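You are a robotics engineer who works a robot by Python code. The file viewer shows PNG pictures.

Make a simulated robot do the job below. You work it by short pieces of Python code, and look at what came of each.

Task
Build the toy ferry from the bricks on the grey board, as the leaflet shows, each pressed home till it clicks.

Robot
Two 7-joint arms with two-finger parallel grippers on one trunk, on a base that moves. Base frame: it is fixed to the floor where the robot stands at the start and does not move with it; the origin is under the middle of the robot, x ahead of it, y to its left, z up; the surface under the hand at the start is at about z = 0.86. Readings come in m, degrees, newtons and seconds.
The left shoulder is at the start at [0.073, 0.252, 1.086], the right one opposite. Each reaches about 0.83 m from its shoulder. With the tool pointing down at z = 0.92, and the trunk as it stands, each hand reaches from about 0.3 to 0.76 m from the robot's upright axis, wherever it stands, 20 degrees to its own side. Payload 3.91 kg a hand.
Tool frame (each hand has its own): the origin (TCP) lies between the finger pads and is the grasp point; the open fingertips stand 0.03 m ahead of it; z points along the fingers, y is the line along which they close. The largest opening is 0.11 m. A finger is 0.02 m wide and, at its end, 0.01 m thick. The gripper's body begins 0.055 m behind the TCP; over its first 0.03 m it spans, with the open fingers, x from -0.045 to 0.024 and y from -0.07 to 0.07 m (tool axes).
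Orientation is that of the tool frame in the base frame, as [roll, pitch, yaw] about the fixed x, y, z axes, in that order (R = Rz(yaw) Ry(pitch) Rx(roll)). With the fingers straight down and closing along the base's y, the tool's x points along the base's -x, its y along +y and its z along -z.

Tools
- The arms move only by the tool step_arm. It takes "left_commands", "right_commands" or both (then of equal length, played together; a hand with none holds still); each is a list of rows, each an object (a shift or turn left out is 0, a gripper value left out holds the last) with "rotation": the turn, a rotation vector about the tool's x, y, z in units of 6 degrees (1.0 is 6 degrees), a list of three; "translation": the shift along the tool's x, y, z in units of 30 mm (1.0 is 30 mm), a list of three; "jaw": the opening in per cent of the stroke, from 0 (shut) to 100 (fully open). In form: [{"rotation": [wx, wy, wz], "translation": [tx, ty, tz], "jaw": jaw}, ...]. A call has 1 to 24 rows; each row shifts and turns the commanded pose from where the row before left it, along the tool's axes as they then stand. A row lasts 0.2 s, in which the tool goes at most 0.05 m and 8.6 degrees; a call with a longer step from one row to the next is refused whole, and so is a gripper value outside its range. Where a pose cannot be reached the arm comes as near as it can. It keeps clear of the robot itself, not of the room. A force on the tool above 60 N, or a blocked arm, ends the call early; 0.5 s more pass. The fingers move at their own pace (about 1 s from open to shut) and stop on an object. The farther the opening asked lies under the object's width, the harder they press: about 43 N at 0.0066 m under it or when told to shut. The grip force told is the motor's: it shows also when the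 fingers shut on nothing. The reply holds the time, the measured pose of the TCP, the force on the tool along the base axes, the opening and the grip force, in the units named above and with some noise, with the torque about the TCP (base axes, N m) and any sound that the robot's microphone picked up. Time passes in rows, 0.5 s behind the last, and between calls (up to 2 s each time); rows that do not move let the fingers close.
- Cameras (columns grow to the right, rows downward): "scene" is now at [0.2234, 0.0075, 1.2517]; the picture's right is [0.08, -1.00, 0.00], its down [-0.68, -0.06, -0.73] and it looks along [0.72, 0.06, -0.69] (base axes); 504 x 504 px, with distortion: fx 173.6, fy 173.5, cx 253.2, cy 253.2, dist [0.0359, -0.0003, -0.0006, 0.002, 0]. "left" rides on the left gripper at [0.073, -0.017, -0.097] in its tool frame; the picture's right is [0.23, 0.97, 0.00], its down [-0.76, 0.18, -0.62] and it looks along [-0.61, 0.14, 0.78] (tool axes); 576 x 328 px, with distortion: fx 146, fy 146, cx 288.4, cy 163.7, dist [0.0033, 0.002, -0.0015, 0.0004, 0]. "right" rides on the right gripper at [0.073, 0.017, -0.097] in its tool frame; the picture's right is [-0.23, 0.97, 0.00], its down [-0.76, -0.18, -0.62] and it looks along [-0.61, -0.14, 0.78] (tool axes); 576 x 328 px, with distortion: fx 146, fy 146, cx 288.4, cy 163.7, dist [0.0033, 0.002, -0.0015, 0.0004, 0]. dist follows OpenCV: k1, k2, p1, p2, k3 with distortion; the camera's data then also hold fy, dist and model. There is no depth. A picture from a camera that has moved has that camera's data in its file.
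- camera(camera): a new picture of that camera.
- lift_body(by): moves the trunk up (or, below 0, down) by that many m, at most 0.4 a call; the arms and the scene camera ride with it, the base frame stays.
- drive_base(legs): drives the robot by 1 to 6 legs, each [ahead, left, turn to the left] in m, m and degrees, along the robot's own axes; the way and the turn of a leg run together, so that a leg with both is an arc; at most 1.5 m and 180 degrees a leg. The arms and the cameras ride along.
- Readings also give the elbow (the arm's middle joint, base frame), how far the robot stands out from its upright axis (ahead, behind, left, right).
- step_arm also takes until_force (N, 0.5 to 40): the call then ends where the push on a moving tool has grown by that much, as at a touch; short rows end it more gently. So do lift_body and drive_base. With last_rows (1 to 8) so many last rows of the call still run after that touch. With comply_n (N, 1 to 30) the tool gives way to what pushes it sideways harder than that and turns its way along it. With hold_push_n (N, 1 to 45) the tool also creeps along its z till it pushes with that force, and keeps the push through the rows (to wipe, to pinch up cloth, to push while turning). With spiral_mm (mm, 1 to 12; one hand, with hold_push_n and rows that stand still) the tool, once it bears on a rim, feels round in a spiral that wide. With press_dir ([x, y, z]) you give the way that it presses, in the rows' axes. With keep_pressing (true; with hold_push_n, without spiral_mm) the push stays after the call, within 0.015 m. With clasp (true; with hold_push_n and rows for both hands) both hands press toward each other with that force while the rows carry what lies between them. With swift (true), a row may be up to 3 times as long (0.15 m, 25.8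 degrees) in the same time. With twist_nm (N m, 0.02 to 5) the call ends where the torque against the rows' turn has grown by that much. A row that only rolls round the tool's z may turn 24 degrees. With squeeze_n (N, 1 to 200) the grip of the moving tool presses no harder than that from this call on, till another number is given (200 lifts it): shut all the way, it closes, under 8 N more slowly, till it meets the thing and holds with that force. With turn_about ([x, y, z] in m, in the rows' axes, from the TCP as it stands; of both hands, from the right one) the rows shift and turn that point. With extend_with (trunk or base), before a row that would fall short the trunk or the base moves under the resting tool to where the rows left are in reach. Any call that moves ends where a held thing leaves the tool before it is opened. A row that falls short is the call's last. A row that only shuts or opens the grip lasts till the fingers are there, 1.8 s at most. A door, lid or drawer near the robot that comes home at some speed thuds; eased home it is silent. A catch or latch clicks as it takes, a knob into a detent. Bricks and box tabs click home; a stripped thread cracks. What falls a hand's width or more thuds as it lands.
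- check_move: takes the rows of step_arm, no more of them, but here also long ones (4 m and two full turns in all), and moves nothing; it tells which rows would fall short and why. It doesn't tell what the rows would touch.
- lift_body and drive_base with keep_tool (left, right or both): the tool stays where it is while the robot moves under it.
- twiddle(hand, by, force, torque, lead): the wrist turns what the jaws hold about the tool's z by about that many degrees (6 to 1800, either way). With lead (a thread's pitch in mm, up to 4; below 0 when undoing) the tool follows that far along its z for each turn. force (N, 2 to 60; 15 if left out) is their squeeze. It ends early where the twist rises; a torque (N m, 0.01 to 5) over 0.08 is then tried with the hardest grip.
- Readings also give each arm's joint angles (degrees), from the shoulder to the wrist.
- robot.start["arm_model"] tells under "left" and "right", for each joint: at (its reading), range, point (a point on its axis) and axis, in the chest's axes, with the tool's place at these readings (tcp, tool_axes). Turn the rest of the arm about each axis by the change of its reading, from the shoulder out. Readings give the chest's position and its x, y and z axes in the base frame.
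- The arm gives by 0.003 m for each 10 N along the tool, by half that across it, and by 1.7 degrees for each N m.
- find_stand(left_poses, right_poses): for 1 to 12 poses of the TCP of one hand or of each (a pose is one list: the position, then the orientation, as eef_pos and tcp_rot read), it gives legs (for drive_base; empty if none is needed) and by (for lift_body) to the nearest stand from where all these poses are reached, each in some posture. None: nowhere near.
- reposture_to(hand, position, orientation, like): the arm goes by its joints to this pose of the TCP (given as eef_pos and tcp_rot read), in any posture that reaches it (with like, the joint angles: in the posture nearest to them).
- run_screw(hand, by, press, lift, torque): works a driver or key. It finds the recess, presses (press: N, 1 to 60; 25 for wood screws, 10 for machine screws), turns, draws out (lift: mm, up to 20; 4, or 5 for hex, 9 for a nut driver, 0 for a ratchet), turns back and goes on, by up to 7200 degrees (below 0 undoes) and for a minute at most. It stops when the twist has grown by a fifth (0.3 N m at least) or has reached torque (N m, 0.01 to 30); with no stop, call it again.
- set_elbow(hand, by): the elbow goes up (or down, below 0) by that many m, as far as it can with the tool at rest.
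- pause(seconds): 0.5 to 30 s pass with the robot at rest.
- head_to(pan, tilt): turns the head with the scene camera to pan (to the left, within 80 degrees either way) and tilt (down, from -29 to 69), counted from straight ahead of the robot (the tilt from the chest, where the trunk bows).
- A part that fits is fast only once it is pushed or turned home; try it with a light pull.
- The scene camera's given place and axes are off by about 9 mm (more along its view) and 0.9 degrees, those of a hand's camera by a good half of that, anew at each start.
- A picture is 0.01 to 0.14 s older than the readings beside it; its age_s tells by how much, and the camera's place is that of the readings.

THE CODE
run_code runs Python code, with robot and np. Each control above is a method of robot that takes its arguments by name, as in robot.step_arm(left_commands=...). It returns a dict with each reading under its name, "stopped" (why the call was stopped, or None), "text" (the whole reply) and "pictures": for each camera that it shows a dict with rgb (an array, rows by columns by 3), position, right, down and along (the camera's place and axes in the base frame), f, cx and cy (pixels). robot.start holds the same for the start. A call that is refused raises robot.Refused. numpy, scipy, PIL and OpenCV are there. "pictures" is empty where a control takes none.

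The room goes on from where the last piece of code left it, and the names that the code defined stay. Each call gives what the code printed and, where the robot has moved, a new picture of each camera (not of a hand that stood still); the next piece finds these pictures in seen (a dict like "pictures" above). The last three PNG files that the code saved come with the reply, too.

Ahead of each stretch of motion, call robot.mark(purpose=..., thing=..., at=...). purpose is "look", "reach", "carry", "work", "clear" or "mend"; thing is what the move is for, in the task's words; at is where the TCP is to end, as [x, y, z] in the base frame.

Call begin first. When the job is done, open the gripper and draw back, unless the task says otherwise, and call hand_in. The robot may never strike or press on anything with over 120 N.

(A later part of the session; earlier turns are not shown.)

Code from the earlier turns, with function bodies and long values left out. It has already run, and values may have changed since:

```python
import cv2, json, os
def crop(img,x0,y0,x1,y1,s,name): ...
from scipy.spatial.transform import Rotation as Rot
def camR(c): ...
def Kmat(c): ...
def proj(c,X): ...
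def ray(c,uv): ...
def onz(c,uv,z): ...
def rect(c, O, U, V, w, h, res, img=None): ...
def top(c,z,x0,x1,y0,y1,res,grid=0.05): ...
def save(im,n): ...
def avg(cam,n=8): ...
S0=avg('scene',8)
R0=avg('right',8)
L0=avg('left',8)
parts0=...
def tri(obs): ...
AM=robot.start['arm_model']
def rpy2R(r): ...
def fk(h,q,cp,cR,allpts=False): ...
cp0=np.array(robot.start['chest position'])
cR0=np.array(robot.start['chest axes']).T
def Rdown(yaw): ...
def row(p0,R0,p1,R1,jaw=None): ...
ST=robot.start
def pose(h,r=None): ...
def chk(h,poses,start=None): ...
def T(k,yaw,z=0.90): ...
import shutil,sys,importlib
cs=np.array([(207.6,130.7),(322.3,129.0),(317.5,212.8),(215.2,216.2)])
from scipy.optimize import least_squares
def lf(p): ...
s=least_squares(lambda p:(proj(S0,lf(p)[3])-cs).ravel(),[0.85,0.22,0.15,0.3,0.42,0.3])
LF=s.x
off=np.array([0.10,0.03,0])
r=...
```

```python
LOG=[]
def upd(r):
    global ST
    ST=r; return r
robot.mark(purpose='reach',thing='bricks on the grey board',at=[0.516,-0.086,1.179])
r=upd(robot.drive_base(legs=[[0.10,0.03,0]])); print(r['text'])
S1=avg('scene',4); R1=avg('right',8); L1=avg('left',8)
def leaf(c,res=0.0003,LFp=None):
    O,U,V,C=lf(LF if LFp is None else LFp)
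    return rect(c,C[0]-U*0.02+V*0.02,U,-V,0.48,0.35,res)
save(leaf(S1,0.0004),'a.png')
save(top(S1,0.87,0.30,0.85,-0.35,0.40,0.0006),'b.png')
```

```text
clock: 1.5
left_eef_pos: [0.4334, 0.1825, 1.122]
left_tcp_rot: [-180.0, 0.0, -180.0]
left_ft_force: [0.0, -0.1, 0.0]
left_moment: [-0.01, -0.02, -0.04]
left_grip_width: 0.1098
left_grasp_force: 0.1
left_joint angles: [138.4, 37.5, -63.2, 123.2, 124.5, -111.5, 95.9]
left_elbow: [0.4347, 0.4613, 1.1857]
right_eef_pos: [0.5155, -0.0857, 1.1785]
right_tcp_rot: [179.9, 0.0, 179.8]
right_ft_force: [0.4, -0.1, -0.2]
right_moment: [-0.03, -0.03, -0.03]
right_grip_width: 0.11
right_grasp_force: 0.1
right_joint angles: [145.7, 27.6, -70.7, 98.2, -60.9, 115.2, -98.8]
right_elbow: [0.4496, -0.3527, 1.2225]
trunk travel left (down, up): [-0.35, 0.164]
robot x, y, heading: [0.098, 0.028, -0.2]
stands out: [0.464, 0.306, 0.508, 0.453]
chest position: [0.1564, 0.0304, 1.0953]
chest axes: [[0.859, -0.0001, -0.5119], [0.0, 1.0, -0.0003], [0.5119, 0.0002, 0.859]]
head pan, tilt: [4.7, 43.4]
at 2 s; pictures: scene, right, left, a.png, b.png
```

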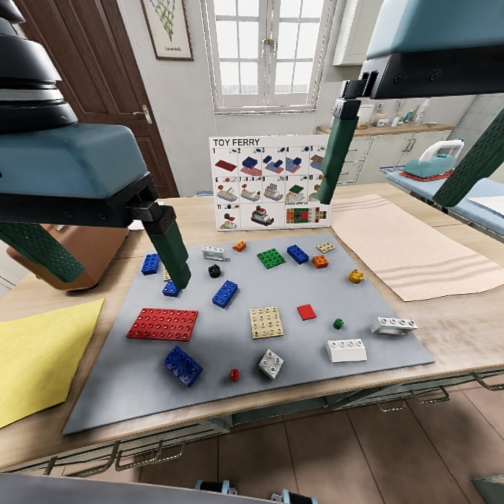

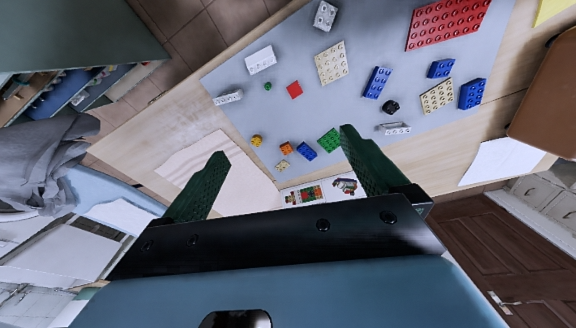

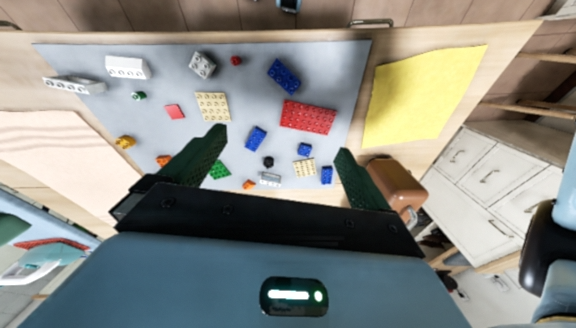

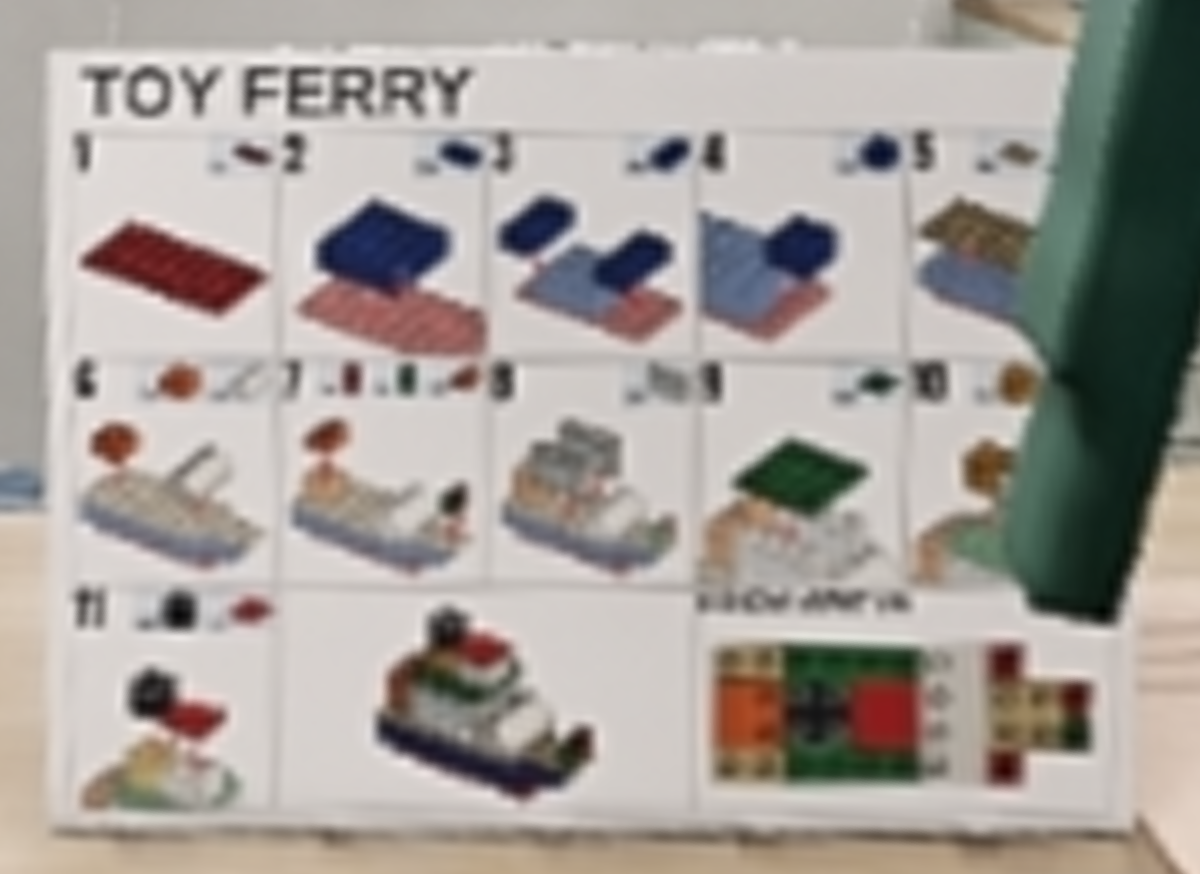

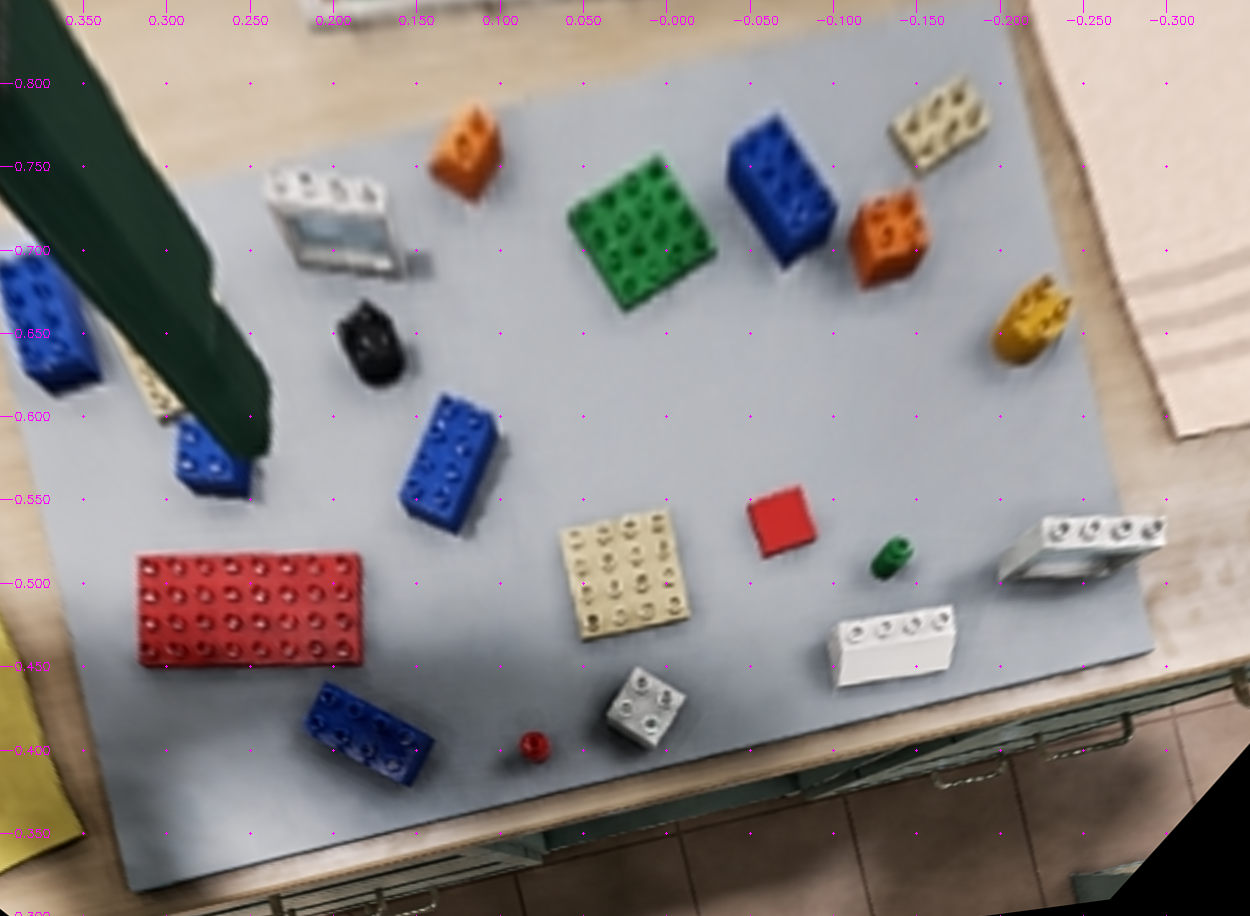

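```python
def camintool(c,h,r):
    p,R=pose(h,r); return R.T@(c['position']-p),R.T@camR(c)
CT={}
for h in ['left','right']:
    CT[h]=camintool(r['pictures'][h] if h in r['pictures'] else (R1 if h=='right' else L1),h,ST); print(h,CT[h])
    print(camintool(robot.start['pictures'][h],h,robot.start))
def vcam(h,p,R):
    c={k:R1[k] for k in ['f','fy','cx','cy','dist']}; c['position']=p+R@CT[h][0]; M=R@CT[h][1]
    c['right'],c['down'],c['along']=M.T; return c
mask=np.ones((328,576),np.uint8)
cv2.fillPoly(mask,[np.array([(60,328),(108,266),(150,218),(160,214),(188,176),(214,148),(233,158),(214,213),(368,193),(338,147),(338,123),(354,122),(382,140),(432,192),(448,250),(530,328)])],0)
mask[:3]=0; mask[:,:3]=0; mask[:,-3:]=0
O,U,V,C=lf(LF); Nn=np.cross(U,V); print(Nn)
uu,vv=np.meshgrid(np.linspace(0.015,0.42,28),np.linspace(0.015,0.275,18))
GP=O+uu[...,None]*U+vv[...,None]*V
cp=np.array(ST['chest position']); cR=np.array(ST['chest axes']).T
shR=cp+cR@np.array([0.02,-0.252,0]); shL=cp+cR@np.array([0.02,0.252,0])
def resmap(p,R):
    c=vcam('right',p,R); a=proj(c,GP); du=(proj(c,GP+U*1e-3)-a); dv=(proj(c,GP+V*1e-3)-a)
    J=np.stack([du,dv],-1); s=np.linalg.svd(J,compute_uv=False); res=s[...,1]**0.7*s[...,0]**0.3
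    ok=(a[...,0]>0)&(a[...,0]<575)&(a[...,1]>0)&(a[...,1]<327)&(((GP-c['position'])@c['along'])>0.02)
    ai=np.clip(a.astype(int),0,[575,327]); ok&=mask[ai[...,1],ai[...,0]]>0
    return np.where(ok,res,0)
rng=np.random.default_rng(0); cand=[]
while len(cand)<4000:
    pit=rng.uniform(20,95); az=rng.uniform(-15,50); roll=rng.uniform(-40,40)
    R=Rot.from_euler('z',az,degrees=True).as_matrix()@Rot.from_euler('y',-pit,degrees=True).as_matrix()@Rdown(180+roll)
    d=np.array([1,rng.uniform(0,0.6),rng.uniform(-0.1,0.4)]); w=shR+d/np.linalg.norm(d)*rng.uniform(0.56,0.625)
    p=w+0.19*R[:,2]
    tips=np.array([p+0.03*R[:,2]+s*0.065*R[:,1] for s in(-1,1)]+[p+R@[0.09,0.017,-0.09]])
    if ((tips-O)@Nn).min()<0.04 or tips[:,2].min()<0.95: continue
    cand.append((p,R,(pit,az,roll),resmap(p,R)))
M=np.array([c[3] for c in cand]); f=lambda m:np.sqrt(np.minimum(m,1.1)).mean((-1,-2))
best=None
for i in np.argsort(-f(M))[:150]:
    sc=f(np.maximum(M,M[i])); j=sc.argmax()
    if best is None or sc[j]>best[0]: best=(sc[j],i,j)
print(best)
i0=f(M).argmax()
for i in (i0,)+best[1:]: print(cand[i][0],cand[i][2]); print(np.round(cand[i][3][::-2,::2],2))
```

```text
left (array([ 0.0737, -0.0171, -0.0961]), array([[ 0.2278, -0.7622, -0.606 ],
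       [ 0.9737,  0.1786,  0.1414],
       [ 0.0004, -0.6223,  0.7828]]))
(array([ 0.0715, -0.0173, -0.0974]), array([[ 0.2267, -0.7625, -0.6059],
       [ 0.974 ,  0.1768,  0.142 ],
       [-0.0011, -0.6223,  0.7828]]))
right (array([ 0.0717,  0.0164, -0.098 ]), array([[-0.2254, -0.7628, -0.6061],
       [ 0.9743, -0.1757, -0.1412],
       [ 0.0013, -0.6223,  0.7828]]))
(array([ 0.0742,  0.0172, -0.0979]), array([[-0.2247, -0.7616, -0.6079],
       [ 0.9744, -0.1742, -0.1419],
       [ 0.0022, -0.6242,  0.7812]]))
[-0.8485 -0.1249  0.5142]
(np.float64(0.8978293968097162), np.int64(3847), np.int64(1855))
[0.8437 0.062  1.0646] (39.36295060845681, 24.737237378021028, 5.226660865648967)
[[0.41 0.43 0.44 0.46 0.47 0.49 0.5  0.52 0.   0.   0.   0.58 0.6  0.62]
 [0.43 0.45 0.47 0.48 0.5  0.52 0.53 0.55 0.   0.   0.6  0.62 0.64 0.66]
 [0.46 0.48 0.49 0.51 0.53 0.55 0.57 0.59 0.   0.   0.64 0.66 0.68 0.71]
 [0.   0.5  0.52 0.54 0.57 0.59 0.61 0.62 0.   0.66 0.68 0.71 0.73 0.76]
 [0.   0.53 0.55 0.58 0.6  0.63 0.65 0.66 0.68 0.71 0.73 0.76 0.79 0.83]
 [0.54 0.56 0.58 0.61 0.64 0.66 0.68 0.71 0.73 0.76 0.78 0.82 0.85 0.9 ]
 [0.57 0.59 0.62 0.64 0.67 0.7  0.73 0.75 0.78 0.81 0.84 0.88 0.93 0.98]
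 [0.6  0.63 0.65 0.68 0.71 0.74 0.77 0.8  0.84 0.87 0.91 0.96 1.01 1.08]
 [0.64 0.66 0.69 0.72 0.76 0.79 0.83 0.86 0.9  0.94 0.99 1.05 1.12 1.21]]
[0.8705 0.0046 1.0357] (47.280863337025494, 28.701511678789025, -2.914936239415894)
[[0.   0.   0.4  0.41 0.43 0.44 0.   0.   0.   0.   0.   0.   0.   0.  ]
 [0.   0.   0.43 0.45 0.46 0.48 0.5  0.52 0.53 0.55 0.56 0.   0.   0.  ]
 [0.   0.   0.   0.48 0.5  0.53 0.55 0.57 0.58 0.6  0.   0.   0.65 0.67]
 [0.46 0.   0.   0.   0.55 0.58 0.6  0.62 0.64 0.   0.   0.7  0.72 0.74]
 [0.5  0.52 0.   0.   0.6  0.63 0.66 0.69 0.71 0.73 0.75 0.78 0.8  0.83]
 [0.54 0.57 0.6  0.63 0.66 0.69 0.73 0.76 0.79 0.81 0.84 0.86 0.9  0.93]
 [0.59 0.62 0.65 0.68 0.72 0.76 0.8  0.83 0.87 0.9  0.93 0.97 1.01 1.06]
 [0.65 0.68 0.71 0.75 0.79 0.83 0.88 0.92 0.96 1.   1.05 1.1  1.16 1.23]
 [0.71 0.75 0.79 0.83 0.87 0.92 0.97 1.02 1.08 1.13 1.19 1.26 1.35 1.46]]
[0.8555 0.1219 1.1619] (73.60960255941019, 44.14392572045671, -33.111787881434196)
[[0.52 0.54 0.56 0.58 0.58 0.   0.   0.   0.61 0.62 0.63 0.64 0.65 0.67]
 [0.58 0.61 0.63 0.65 0.66 0.67 0.68 0.69 0.7  0.71 0.73 0.74 0.77 0.79]
 [0.66 0.68 0.71 0.73 0.75 0.77 0.78 0.8  0.81 0.83 0.85 0.88 0.92 0.  ]
 [0.75 0.78 0.81 0.84 0.87 0.89 0.91 0.94 0.96 0.99 1.03 1.08 0.   0.  ]
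 [0.87 0.91 0.94 0.98 1.02 1.05 1.09 1.13 1.17 1.22 0.   0.   0.   0.  ]
 [0.   0.   1.12 1.17 1.23 1.28 1.34 1.41 0.   0.   0.   0.   0.   0.  ]
 [0.   0.   0.   0.   0.   1.64 0.   0.   0.   0.   0.   0.   0.   0.  ]
 [0.   0.   0.   0.   0.   0.   0.   0.   0.   0.   0.   0.   0.   0.  ]
 [0.   0.   0.   0.   0.   0.   0.   0.   0.   0.   0.   0.   0.   0.  ]]
at 2 s; pictures: none, as the robot has not moved
```

```python
for a,b in [(S0,S1),(R0,R1),(L0,L1)]: print(b['position']-a['position'],Rot.from_matrix(camR(b)@camR(a).T).as_rotvec(degrees=True))
def lookR(pit,az,roll): return Rot.from_euler('z',az,degrees=True).as_matrix()@Rot.from_euler('y',-pit,degrees=True).as_matrix()@Rdown(180+roll)
# a pose for the upper rows (steps 1 to 10), less rolled
w_=np.ones((18,28)); w_[:6]=0.2; w_[11:,:22]=2.0
sc=(np.sqrt(np.minimum(M,1.1))*w_).mean((1,2))
for i in np.argsort(-sc)[:3]:
    print(cand[i][0],cand[i][2]); print(np.round(cand[i][3][::-2,::2],2)); print(chk('right',[(cand[i][0],cand[i][1])])['text'])
print(chk('right',[(cand[i0][0],cand[i0][1])])['text'])
```

```text
[ 0.1003  0.0299 -0.0002] [-0.0142  0.0581  0.0021]
[ 0.1019  0.03   -0.0002] [-0.0164  0.1279 -0.0399]
[ 0.0989  0.03   -0.0011] [-0.0878 -0.0174  0.0625]
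[0.856  0.0561 1.1226] (57.40160828383674, 32.88026242895319, -6.023210459659261)
[[0.4  0.42 0.44 0.46 0.48 0.5  0.52 0.   0.   0.56 0.58 0.59 0.61 0.63]
 [0.44 0.46 0.49 0.51 0.54 0.56 0.58 0.59 0.61 0.63 0.65 0.67 0.69 0.72]
 [0.48 0.51 0.54 0.56 0.6  0.63 0.64 0.66 0.68 0.71 0.73 0.76 0.79 0.82]
 [0.53 0.56 0.59 0.62 0.66 0.69 0.72 0.74 0.77 0.8  0.83 0.87 0.91 0.96]
 [0.59 0.62 0.66 0.69 0.73 0.77 0.8  0.84 0.88 0.91 0.96 1.01 1.07 0.  ]
 [0.66 0.69 0.73 0.78 0.82 0.87 0.91 0.96 1.01 1.06 1.13 1.2  1.3  0.  ]
 [0.   0.   0.83 0.88 0.93 0.99 1.05 1.11 1.18 1.27 1.37 1.49 0.   0.  ]
 [0.   0.   0.   0.   0.   0.   0.   0.   0.   0.   0.   0.   0.   0.  ]
 [0.   0.   0.   0.   0.   0.   0.   0.   0.   0.   0.   0.   0.   0.  ]]
every row is in reach
[0.841  0.0802 1.1233] (58.196623563463504, 30.94186425722401, -3.5633463480346066)
[[0.41 0.43 0.44 0.46 0.48 0.49 0.51 0.   0.53 0.54 0.56 0.57 0.59 0.61]
 [0.45 0.47 0.49 0.51 0.54 0.55 0.56 0.58 0.59 0.61 0.63 0.64 0.67 0.69]
 [0.49 0.52 0.54 0.57 0.6  0.62 0.63 0.65 0.67 0.69 0.71 0.73 0.76 0.8 ]
 [0.54 0.57 0.6  0.63 0.66 0.68 0.71 0.73 0.75 0.78 0.81 0.84 0.88 0.93]
 [0.6  0.63 0.67 0.7  0.73 0.77 0.8  0.83 0.86 0.89 0.93 0.98 1.04 0.  ]
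 [0.67 0.71 0.74 0.78 0.82 0.86 0.9  0.95 0.99 1.04 1.1  1.18 0.   0.  ]
 [0.75 0.8  0.84 0.89 0.94 0.99 1.05 1.11 1.17 1.25 1.35 0.   0.   0.  ]
 [0.   0.   0.   0.   0.   0.   0.   0.   0.   0.   0.   0.   0.   0.  ]
 [0.   0.   0.   0.   0.   0.   0.   0.   0.   0.   0.   0.   0.   0.  ]]
every row is in reach
[0.8262 0.0876 1.1632] (56.47070064217496, 34.36045533690336, -11.1874803371758)
[[0.42 0.44 0.46 0.47 0.49 0.5  0.51 0.52 0.53 0.54 0.55 0.56 0.58 0.59]
 [0.46 0.48 0.5  0.52 0.53 0.54 0.55 0.57 0.58 0.59 0.61 0.62 0.64 0.66]
 [0.5  0.52 0.54 0.56 0.58 0.59 0.61 0.62 0.64 0.65 0.67 0.69 0.72 0.74]
 [0.54 0.56 0.58 0.61 0.63 0.65 0.67 0.69 0.71 0.73 0.75 0.78 0.81 0.85]
 [0.59 0.61 0.64 0.66 0.69 0.71 0.74 0.76 0.79 0.82 0.85 0.89 0.93 0.  ]
 [0.65 0.67 0.7  0.73 0.76 0.79 0.82 0.86 0.89 0.93 0.97 1.03 0.   0.  ]
 [0.   0.   0.   0.82 0.85 0.89 0.93 0.97 1.02 1.08 1.14 0.   0.   0.  ]
 [0.   0.   0.   0.   0.   0.   0.   0.   0.   0.   0.   0.   0.   0.  ]
 [0.   0.   0.   0.   0.   0.   0.   0.   0.   0.   0.   0.   0.   0.  ]]
every row is in reach
every row is in reach
at 2 s; pictures: scene
```

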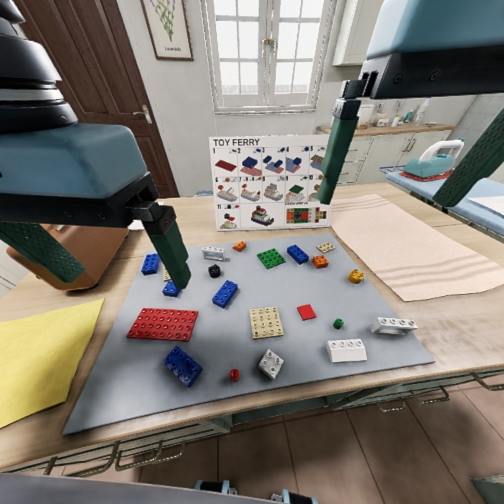

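```python
print([p['position'] for p in R1['all']]); print([p['position'] for p in L1['all']])
print(ST['pictures'].keys(),[ (k,v['position']) for k,v in ST['pictures'].items()])
R1b=avg('right',8); L1b=avg('left',8); S1b=avg('scene',3)
for a,b in [(S0,S1b),(R0,R1b),(L0,L1b)]: print(b['position']-a['position'],Rot.from_matrix(camR(b)@camR(a).T).as_rotvec(degrees=True))
print([p['position'] for p in R1b['all']])
print(robot.camera(camera='right')['text'])
```

```text
[array([ 0.4439, -0.0692,  1.2765]), array([ 0.4439, -0.0692,  1.2765]), array([ 0.4439, -0.0692,  1.2765]), array([ 0.4439, -0.0692,  1.2765]), array([ 0.4439, -0.0692,  1.2765]), array([ 0.4439, -0.0692,  1.2765]), array([ 0.4439, -0.0692,  1.2765]), array([ 0.4439, -0.0692,  1.2765])]
[array([0.3597, 0.1654, 1.2181]), array([0.3597, 0.1654, 1.2181]), array([0.3597, 0.1654, 1.2181]), array([0.3597, 0.1654, 1.2181]), array([0.3597, 0.1654, 1.2181]), array([0.3597, 0.1654, 1.2181]), array([0.3597, 0.1654, 1.2181]), array([0.3597, 0.1654, 1.2181])]
dict_keys([]) []
[ 0.1003  0.0299 -0.0002] [-0.0142  0.0581  0.0021]
[ 0.1019  0.03   -0.0002] [-0.0164  0.1279 -0.0399]
[ 0.0989  0.03   -0.0011] [-0.0878 -0.0174  0.0625]
[array([ 0.4439, -0.0692,  1.2765]), array([ 0.4439, -0.0692,  1.2765]), array([ 0.4439, -0.0692,  1.2765]), array([ 0.4439, -0.0692,  1.2765]), array([ 0.4439, -0.0692,  1.2765]), array([ 0.4439, -0.0692,  1.2765]), array([ 0.4439, -0.0692,  1.2765]), array([ 0.4439, -0.0692,  1.2765])]
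taken
at 2 s; pictures: none, as the robot has not moved
```

```python
src=r'''
import numpy as np, cv2
from scipy.spatial.transform import Rotation as Rot
PI=0.016; HB=0.0192; HP=0.0064; SR=0.0048; SH=0.0034; CL=0.0002
def Rz(d):
    a=np.radians(d); return np.array([[np.cos(a),-np.sin(a),0],[np.sin(a),np.cos(a),0],[0,0,1.]])
def prism(poly,z0,z1,names):
    # poly ccw; faces: (verts, normal, name)
    poly=np.asarray(poly,float); n=len(poly); F=[]
    for i in range(n):
        a,b=poly[i],poly[(i+1)%n]; nn=np.array([b[1]-a[1],a[0]-b[0],0]); nn/=np.linalg.norm(nn)
        F.append((np.array([[*a,z0],[*b,z0],[*b,z1],[*a,z1]]),nn,names[i]))
    F.append((np.c_[poly,np.full(n,z1)],np.array([0,0,1.]),'top'))
    return F
def grid(nx,ny): return [((i-(nx-1)/2)*PI,(j-(ny-1)/2)*PI) for i in range(nx) for j in range(ny)]
def mk(kind,nx,ny,h):
    a=nx*PI/2-CL; b=ny*PI/2-CL; st=grid(nx,ny)
    if kind in('box','tile','win'):
        F=prism([(-a,-b),(a,-b),(a,b),(-a,b)],0,h,['s0','s1','s2','s3'])
        if kind=='tile': st=[]
        if kind=='win':
            for s in(-1,1):
                m=0.004
                F.append((np.array([[-a+m,s*b,m],[a-m,s*b,m],[a-m,s*b,h-m],[-a+m,s*b,h-m]]),np.array([0,s,0.]),'in%d'%s))
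    elif kind=='round':
        t=np.arange(24)*np.pi/12; F=prism(np.c_[a*np.cos(t),a*np.sin(t)],0,h,['r%d'%(i//3) for i in range(24)])
    elif kind=='slope':   # falls toward +x
        l=0.0034; F=[]
        prof=[(-a,0),(a,0),(a,l),(0,h),(-a,h)]
        for s in(-1,1): F.append((np.array([[x,s*b,z] for x,z in prof]),np.array([0,s,0.]),'e%d'%s))
        for i,nm in[(1,'lip'),(2,'slope'),(3,'top'),(4,'back')]:
            (x0,z0),(x1,z1)=prof[i],prof[(i+1)%5]; nn=np.array([z1-z0,0,x0-x1]); nn/=np.linalg.norm(nn)
            F.append((np.array([[x0,-b,z0],[x1,-b,z1],[x1,b,z1],[x0,b,z0]]),nn,nm))
        st=[s for s in st if s[0]<0]
    t=np.arange(16)*np.pi/8; ring=np.c_[np.cos(t),np.sin(t),0*t]*SR
    S=np.array([[ring+[x,y,h],ring+[x,y,h+SH]] for x,y in st]).reshape(-1,2,16,3)
    V=np.concatenate([f[0] for f in F]); idx=np.cumsum([0]+[len(f[0]) for f in F])
    return dict(F=F,S=S,V=V,idx=idx,h=h,a=a,b=b,kind=kind,N=np.array([f[1] for f in F]),P0=np.array([f[0][0] for f in F]))
MOD=dict(red=mk('box',8,4,HP),b22=mk('box',2,2,HB),t23=mk('box',3,2,HP),o22=mk('box',2,2,HB),w22=mk('box',2,2,HB),ws=mk('slope',2,4,HB),os=mk('slope',2,2,HB),rt=mk('tile',2,2,HP))
for k in['bA','bB','bC','bD']: MOD[k]=mk('box',4,2,HB)
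for k in['tA','tB','gp']: MOD[k]=mk('box',4,4,HP)
for k in['rr','gr']: MOD[k]=mk('round',1,1,HB)
for k in['yr','kr']: MOD[k]=mk('round',2,2,HB)
for k in['wA','wB']: MOD[k]=mk('win',4,1,2*HB)
def T4(R,t):
    T=np.eye(4); T[:3,:3]=R; T[:3,3]=t; return T
def Txy(x,y,z,yaw): return T4(Rz(yaw),[x,y,z])
def expT(v): return T4(Rot.from_rotvec(v[3:]).as_matrix(),v[:3])
def logT(T): return np.r_[T[:3,3],Rot.from_matrix(T[:3,:3]).as_rotvec()]
def inv(T): return T4(T[:3,:3].T,-T[:3,:3].T@T[:3,3])
def pcam(c,Y):
    z=np.maximum(Y[...,2],5e-3); x=Y[...,0]/z; y=Y[...,1]/z
    k1,k2,p1,p2,k3=c['dist']; r2=np.minimum(x*x+y*y,9); f=1+k1*r2+k2*r2*r2
    return np.stack([c['f']*(x*f+2*p1*x*y+p2*(r2+2*x*x))+c['cx'],c['fy']*(y*f+p1*(r2+2*y*y)+2*p2*x*y)+c['cy']],-1)
def polys(c,items):
    # items: (name, T part->camera) in painting order
    out=[]
    for k,T in items:
        m=MOD[k]; R=T[:3,:3]; t=T[:3,3]; e=-R.T@t
        P=pcam(c,m['V']@R.T+t); vis=((e-m['P0'])*m['N']).sum(1)>0
        for i in np.nonzero(vis)[0]: out.append(((k,m['F'][i][2]),P[m['idx'][i]:m['idx'][i+1]],0))
        if len(m['S']):
            Q=pcam(c,m['S']@R.T+t)
            for i in np.argsort(-np.linalg.norm(m['S'][:,0].mean(1)-e,axis=1)):
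                out.append(((k,'ss'),Q[i].reshape(-1,2),1)); out.append(((k,'st'),Q[i,1],0))
    return out
def paint(pl,roi,SS,lab):
    x0,y0,x1,y1=roi; L=np.zeros(((y1-y0)*SS,(x1-x0)*SS),np.uint8)
    for key,P,hull in pl:
        if key not in lab:
            if lab.get('_fixed') or len(lab)>250: continue
            lab[key]=len(lab)+1
        q=np.round(np.clip(((P-[x0,y0]+0.5)*SS-0.5),-2e4,2e4)*16).astype(np.int32)
        if hull: q=cv2.convexHull(q)
        cv2.fillConvexPoly(L,q,lab[key],8,4)
    return L
def down(I,SS,sig):
    I=cv2.resize(I,(I.shape[1]//SS,I.shape[0]//SS),interpolation=cv2.INTER_AREA)
    return cv2.GaussianBlur(I,(0,0),sig,borderType=cv2.BORDER_REPLICATE)
def block(c,items,mov,Tref,valid,sig=0.6,extra=0.0,dofs=range(6),marg=3,dbg=False,ign=()):
    """items: (name,T cam). mov: names that move with Tref (frame->camera). Gives H,g for a step Tref@exp(v)."""
    pl=polys(c,items); Pm=np.concatenate([p[1] for p in pl if p[0][0] in mov]); Hh,Ww=c['rgb'].shape[:2]
    mg=int(marg+2*extra+0.5)
    x0,y0=np.maximum(np.floor(Pm.min(0)).astype(int)-mg-2,0); x1,y1=np.minimum(np.ceil(Pm.max(0)).astype(int)+mg+3,[Ww,Hh])
    if x1-x0<6 or y1-y0<6: return None
    roi=(x0,y0,x1,y1); ar=(x1-x0)*(y1-y0); SS=8 if ar<1500 else 5 if ar<8000 else 3
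    near={p[0][0] for p in pl if p[1][:,0].max()>x0 and p[1][:,0].min()<x1 and p[1][:,1].max()>y0 and p[1][:,1].min()<y1}
    items=[it for it in items if it[0] in near]; pl=[p for p in pl if p[0][0] in near]
    lab={}; L=paint(pl,roi,SS,lab); n=len(lab); keys=list(lab); lab['_fixed']=1
    s=np.hypot(sig,extra); img=c['rgb'][y0:y1,x0:x1].astype(np.float32)
    if extra>0: img=cv2.GaussianBlur(img,(0,0),extra,borderType=cv2.BORDER_REPLICATE)
    cov=np.stack([down((L==i).astype(np.float32),SS,s) for i in range(n+1)],-1)
    ism=np.array([False]+[k[0] in mov for k in keys])
    mm=cv2.resize(ism[L].astype(np.float32),(x1-x0,y1-y0),interpolation=cv2.INTER_AREA)>0.3
    W=cv2.dilate(mm.astype(np.uint8),cv2.getStructuringElement(cv2.MORPH_ELLIPSE,(2*mg+1,2*mg+1)))>0
    vv=valid[y0:y1,x0:x1]
    if extra>0: vv=cv2.erode(vv,np.ones((2*int(extra+.5)+1,)*2,np.uint8))
    W&=vv>0
    if len(ign):
        isi=np.array([False]+[k[0] in ign for k in keys]); W&=~(cv2.dilate((cov[...,isi].sum(-1)>0.1).astype(np.uint8),np.ones((3,3),np.uint8))>0)
    if (W&mm).sum()<max(12,0.12*mm.sum()): return None
    yy,xx=np.mgrid[0:y1-y0,0:x1-x0]; xx=xx/(x1-x0)-.5; yy=yy/(y1-y0)-.5
    cm=cov[...,ism].sum(-1)
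    A=np.concatenate([cov,np.stack([cov[...,0]*xx,cov[...,0]*yy,cm*xx,cm*yy],-1)],-1)[W].astype(np.float64); B=img[W].astype(np.float64)
    # prior: faces of one part are alike
    Dm=[]
    for k in near:
        ii=[i+1 for i,q in enumerate(keys) if q[0]==k]
        for i in ii:
            d=np.zeros(n+5); d[ii]=-1/len(ii); d[i]+=1; Dm.append(d*0.35)
    Dm=np.array(Dm); Pr=Dm.T@Dm+1e-4*np.eye(n+5); Pr[range(n+1,n+5),range(n+1,n+5)]+=0.3
    w=np.ones(len(B))
    for it in range(3):
        AtA=(A*w[:,None]).T@A+Pr; col=np.linalg.solve(AtA,(A*w[:,None]).T@B); r=B-A@col
        e=np.linalg.norm(r,axis=1); sc=max(2.0*np.median(e),10.); w=1/np.sqrt(1+(e/sc)**2)
    lut=np.zeros((256,3),np.float32); lut[:n+1]=col[:n+1]
    lutc=np.clip(lut,0,255).astype(np.uint8)
    def ren(dv):
        D=Tref@expT(dv)@inv(Tref)
        Lq=paint(polys(c,[(k,D@T if k in mov else T) for k,T in items]),roi,SS,lab)
        return down(lutc[Lq].astype(np.float32),SS,s)[W].astype(np.float64)
    dist=np.linalg.norm(Tref[:3,3]); st=0.45*dist/c['f']; rad=max(0.008,(Pm.max(0)-Pm.min(0)).max()/2*dist/c['f']*0.8)
    J=np.zeros((6,)+B.shape)
    for i in dofs:
        dv=np.zeros(6); dv[i]=st if i<3 else st/rad
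        J[i]=(ren(dv)-ren(-dv))/(2*dv[i])
        J[i]-=A@np.linalg.solve(AtA,(A*w[:,None]).T@J[i])
    Jw=(J*np.sqrt(w)[None,:,None]).reshape(6,-1); rw=(r*np.sqrt(w)[:,None]).ravel()
    var=(rw**2).mean()
    out=dict(H=Jw@Jw.T/var,g=Jw@rw/var,rms=np.sqrt((r**2).mean()),n=len(B),roi=roi,frac=(W&mm).sum()/mm.sum())
    if dbg:
        syn=img*0.3; syn[W]=A@col; out['syn']=syn; out['img']=img
    return out
def overlay(c,items,roi,s,col=(255,0,255),valid=None):
    x0,y0,x1,y1=roi; im=cv2.resize(np.clip(c['rgb'][y0:y1,x0:x1],0,255).astype(np.uint8),None,fx=s,fy=s,interpolation=cv2.INTER_CUBIC)
    L=paint(polys(c,items),roi,s,{}); E=(L!=np.roll(L,1,0))|(L!=np.roll(L,1,1))
    if valid is not None: E&=cv2.resize(valid[y0:y1,x0:x1],None,fx=s,fy=s,interpolation=cv2.INTER_NEAREST)>0
    im[E]=(0.35*im[E]+0.65*np.array(col)).astype(np.uint8); return im
'''
open('bricks.py','w').write(src); exec(src)
ZB=0.865
yaw0=dict(red=90,bA=66,bB=-22,bC=20,bD=32,b22=-5,tA=10,tB=27,t23=-57,o22=12,ws=187,rr=0,gr=0,os=140,wA=84,wB=92,gp=32,yr=0,w22=55,kr=0,rt=16)
PT={k:Txy(*parts0[k],ZB,yaw0[k]) for k in parts0}
DC={k:np.eye(4) for k in['scene','left','right']}
def Tcam(c): return T4(camR(c),c['position'])@DC[c['name']]
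for c,n in[(S0,'scene'),(S1,'scene'),(R0,'right'),(R1,'right'),(L0,'left'),(L1,'left')]: c['name']=n; c.pop('all',None)
def order(c,TT):
    e=Tcam(c)[:3,3]; Ti=inv(Tcam(c))
    ks=sorted(TT,key=lambda k:(round((TT[k][2,3]+MOD[k]['h']*0.0)/0.003),-np.linalg.norm(TT[k][:2,3]-e[:2])))
    return [(k,Ti@TT[k]) for k in ks if (Ti@TT[k])[2,3]>0.02]
save(overlay(R1,order(R1,PT),(200,0,510,185),4),'a.png')
save(overlay(S1,order(S1,PT),(110,230,430,400),4),'b.png')
save(overlay(L1,order(L1,PT),(30,40,370,200),4),'c.png')
```

```text
at 2 s; pictures: a.png, b.png, c.png
```

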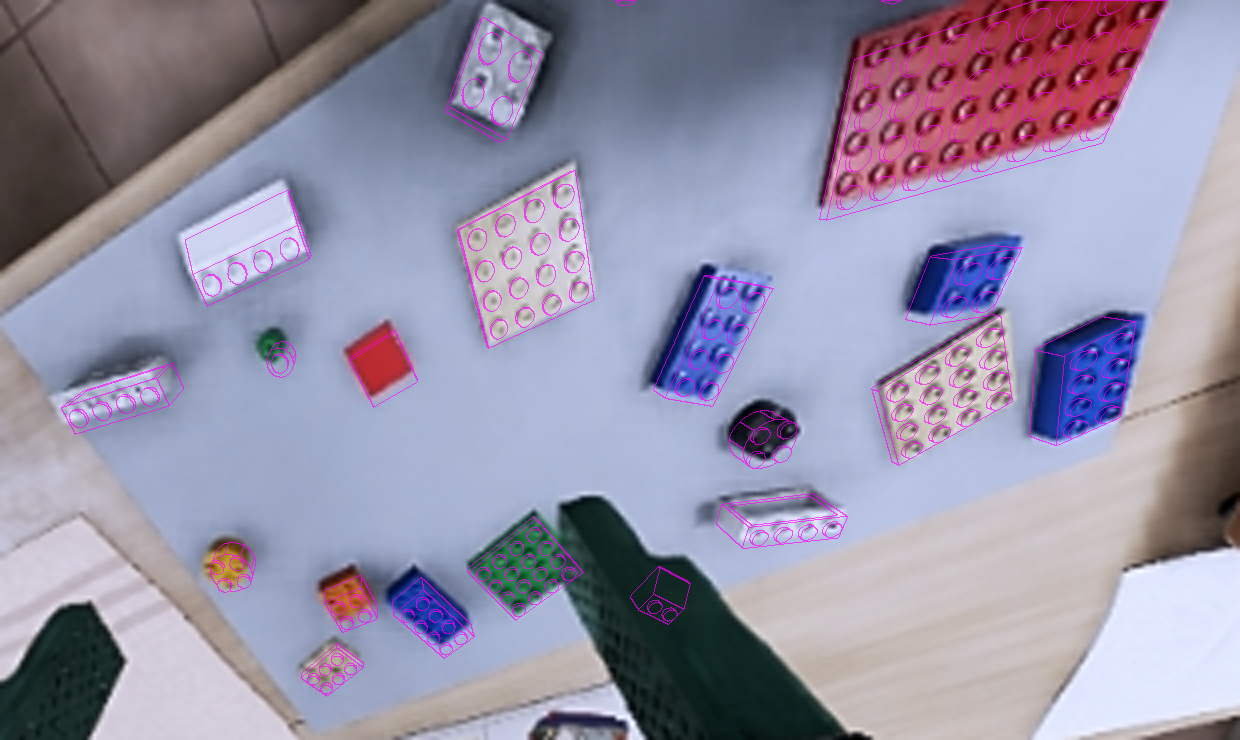

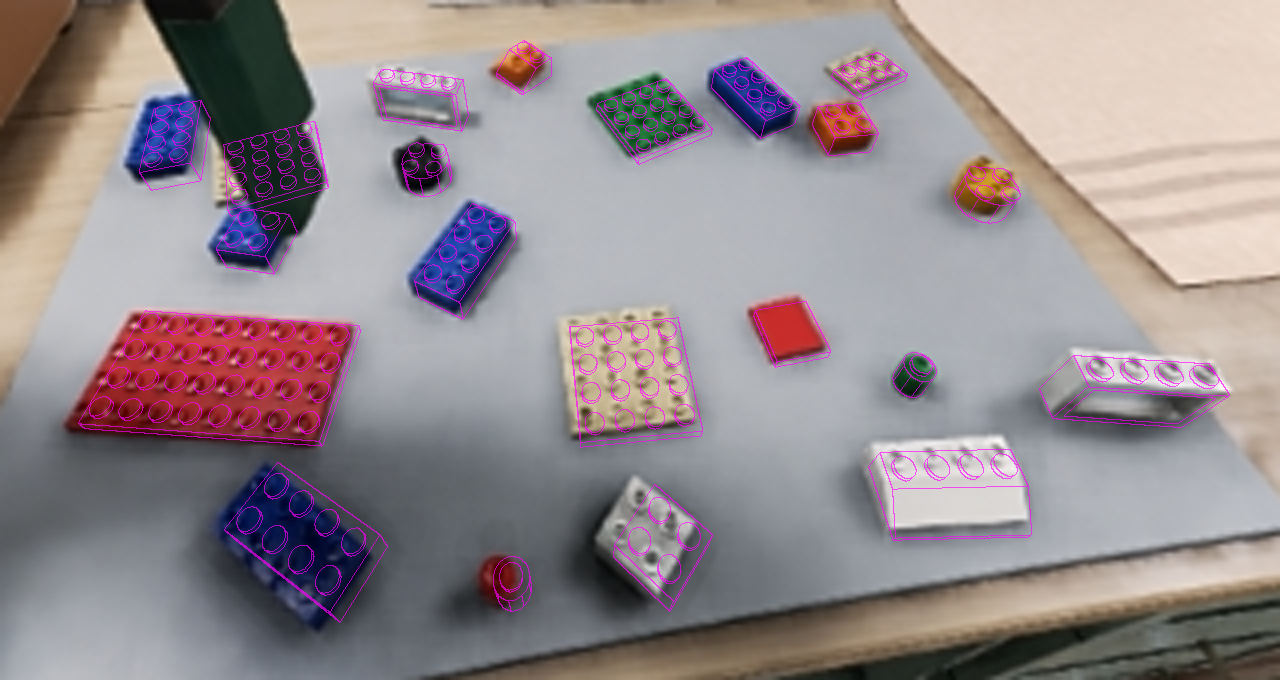

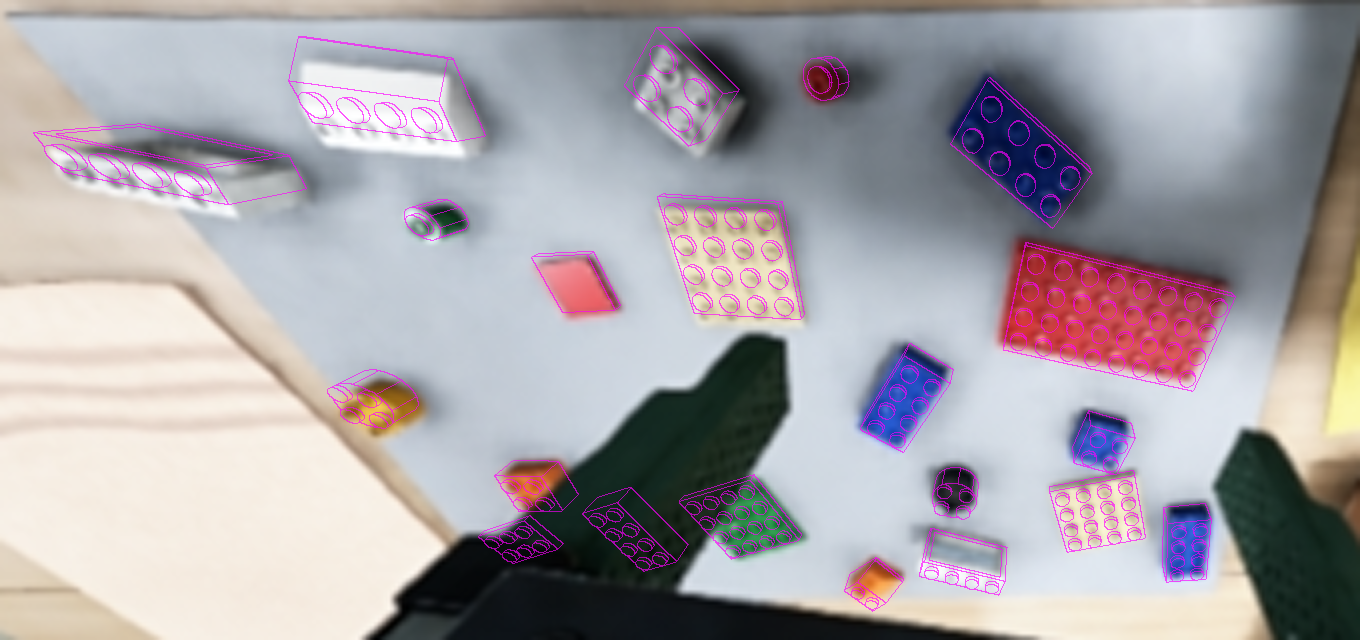

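```python
CTn={}
for h,sg in[('left',-1),('right',1)]:
    Rm=np.mean([camintool(c,h,s)[1] for c,s in[({'left':L0,'right':R0}[h],robot.start),({'left':L1,'right':R1}[h],ST)]],0); u,s_,vt=np.linalg.svd(Rm)
    CTn[h]=T4(u@vt,[0.073,sg*0.017,-0.097]); print(CTn[h])
def gam(im,g=0.55): return 255*(np.clip(im,0,255)/255)**g
def fingerbox(w,z0=-0.055,z1=0.03):
    return [np.array([[x,s*(w/2+y),z] for z in(z0,z1) for x,y in[(-.01,0),(.01,0),(.01,.01),(-.01,.01)]]) for s in(-1,1)]
def showf(c,h,roi,s,w=0.11):
    x0,y0,x1,y1=roi; im=cv2.resize(gam(c['rgb'][y0:y1,x0:x1]).astype(np.uint8),None,fx=s,fy=s,interpolation=cv2.INTER_CUBIC)
    Ti=inv(CTn[h]@DC[h])
    for B in fingerbox(w,0.0):
        P=((pcam(c,B@Ti[:3,:3].T+Ti[:3,3])-[x0,y0]+.5)*s-.5).astype(int)
        for a,b in[(0,1),(1,2),(2,3),(3,0),(4,5),(5,6),(6,7),(7,4),(0,4),(1,5),(2,6),(3,7)]: cv2.line(im,tuple(P[a].tolist()),tuple(P[b].tolist()),(255,0,255),1)
    return im
save(showf(R1,'right',(140,110,450,240),5),'a.png'); save(showf(L1,'left',(110,110,430,240),5),'b.png')
crop(gam(S1['rgb']).astype(np.uint8),0,20,504,300,3,'c.png')
```

```text
[[ 0.2273 -0.7624 -0.6059  0.073 ]
 [ 0.9738  0.1777  0.1417 -0.017 ]
 [-0.0004 -0.6223  0.7828 -0.097 ]
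 [ 0.      0.      0.      1.    ]]
[[-0.2251 -0.7622 -0.607   0.073 ]
 [ 0.9743 -0.175  -0.1416  0.017 ]
 [ 0.0017 -0.6233  0.782  -0.097 ]
 [ 0.      0.      0.      1.    ]]
at 2 s; pictures: a.png, b.png, c.png
```

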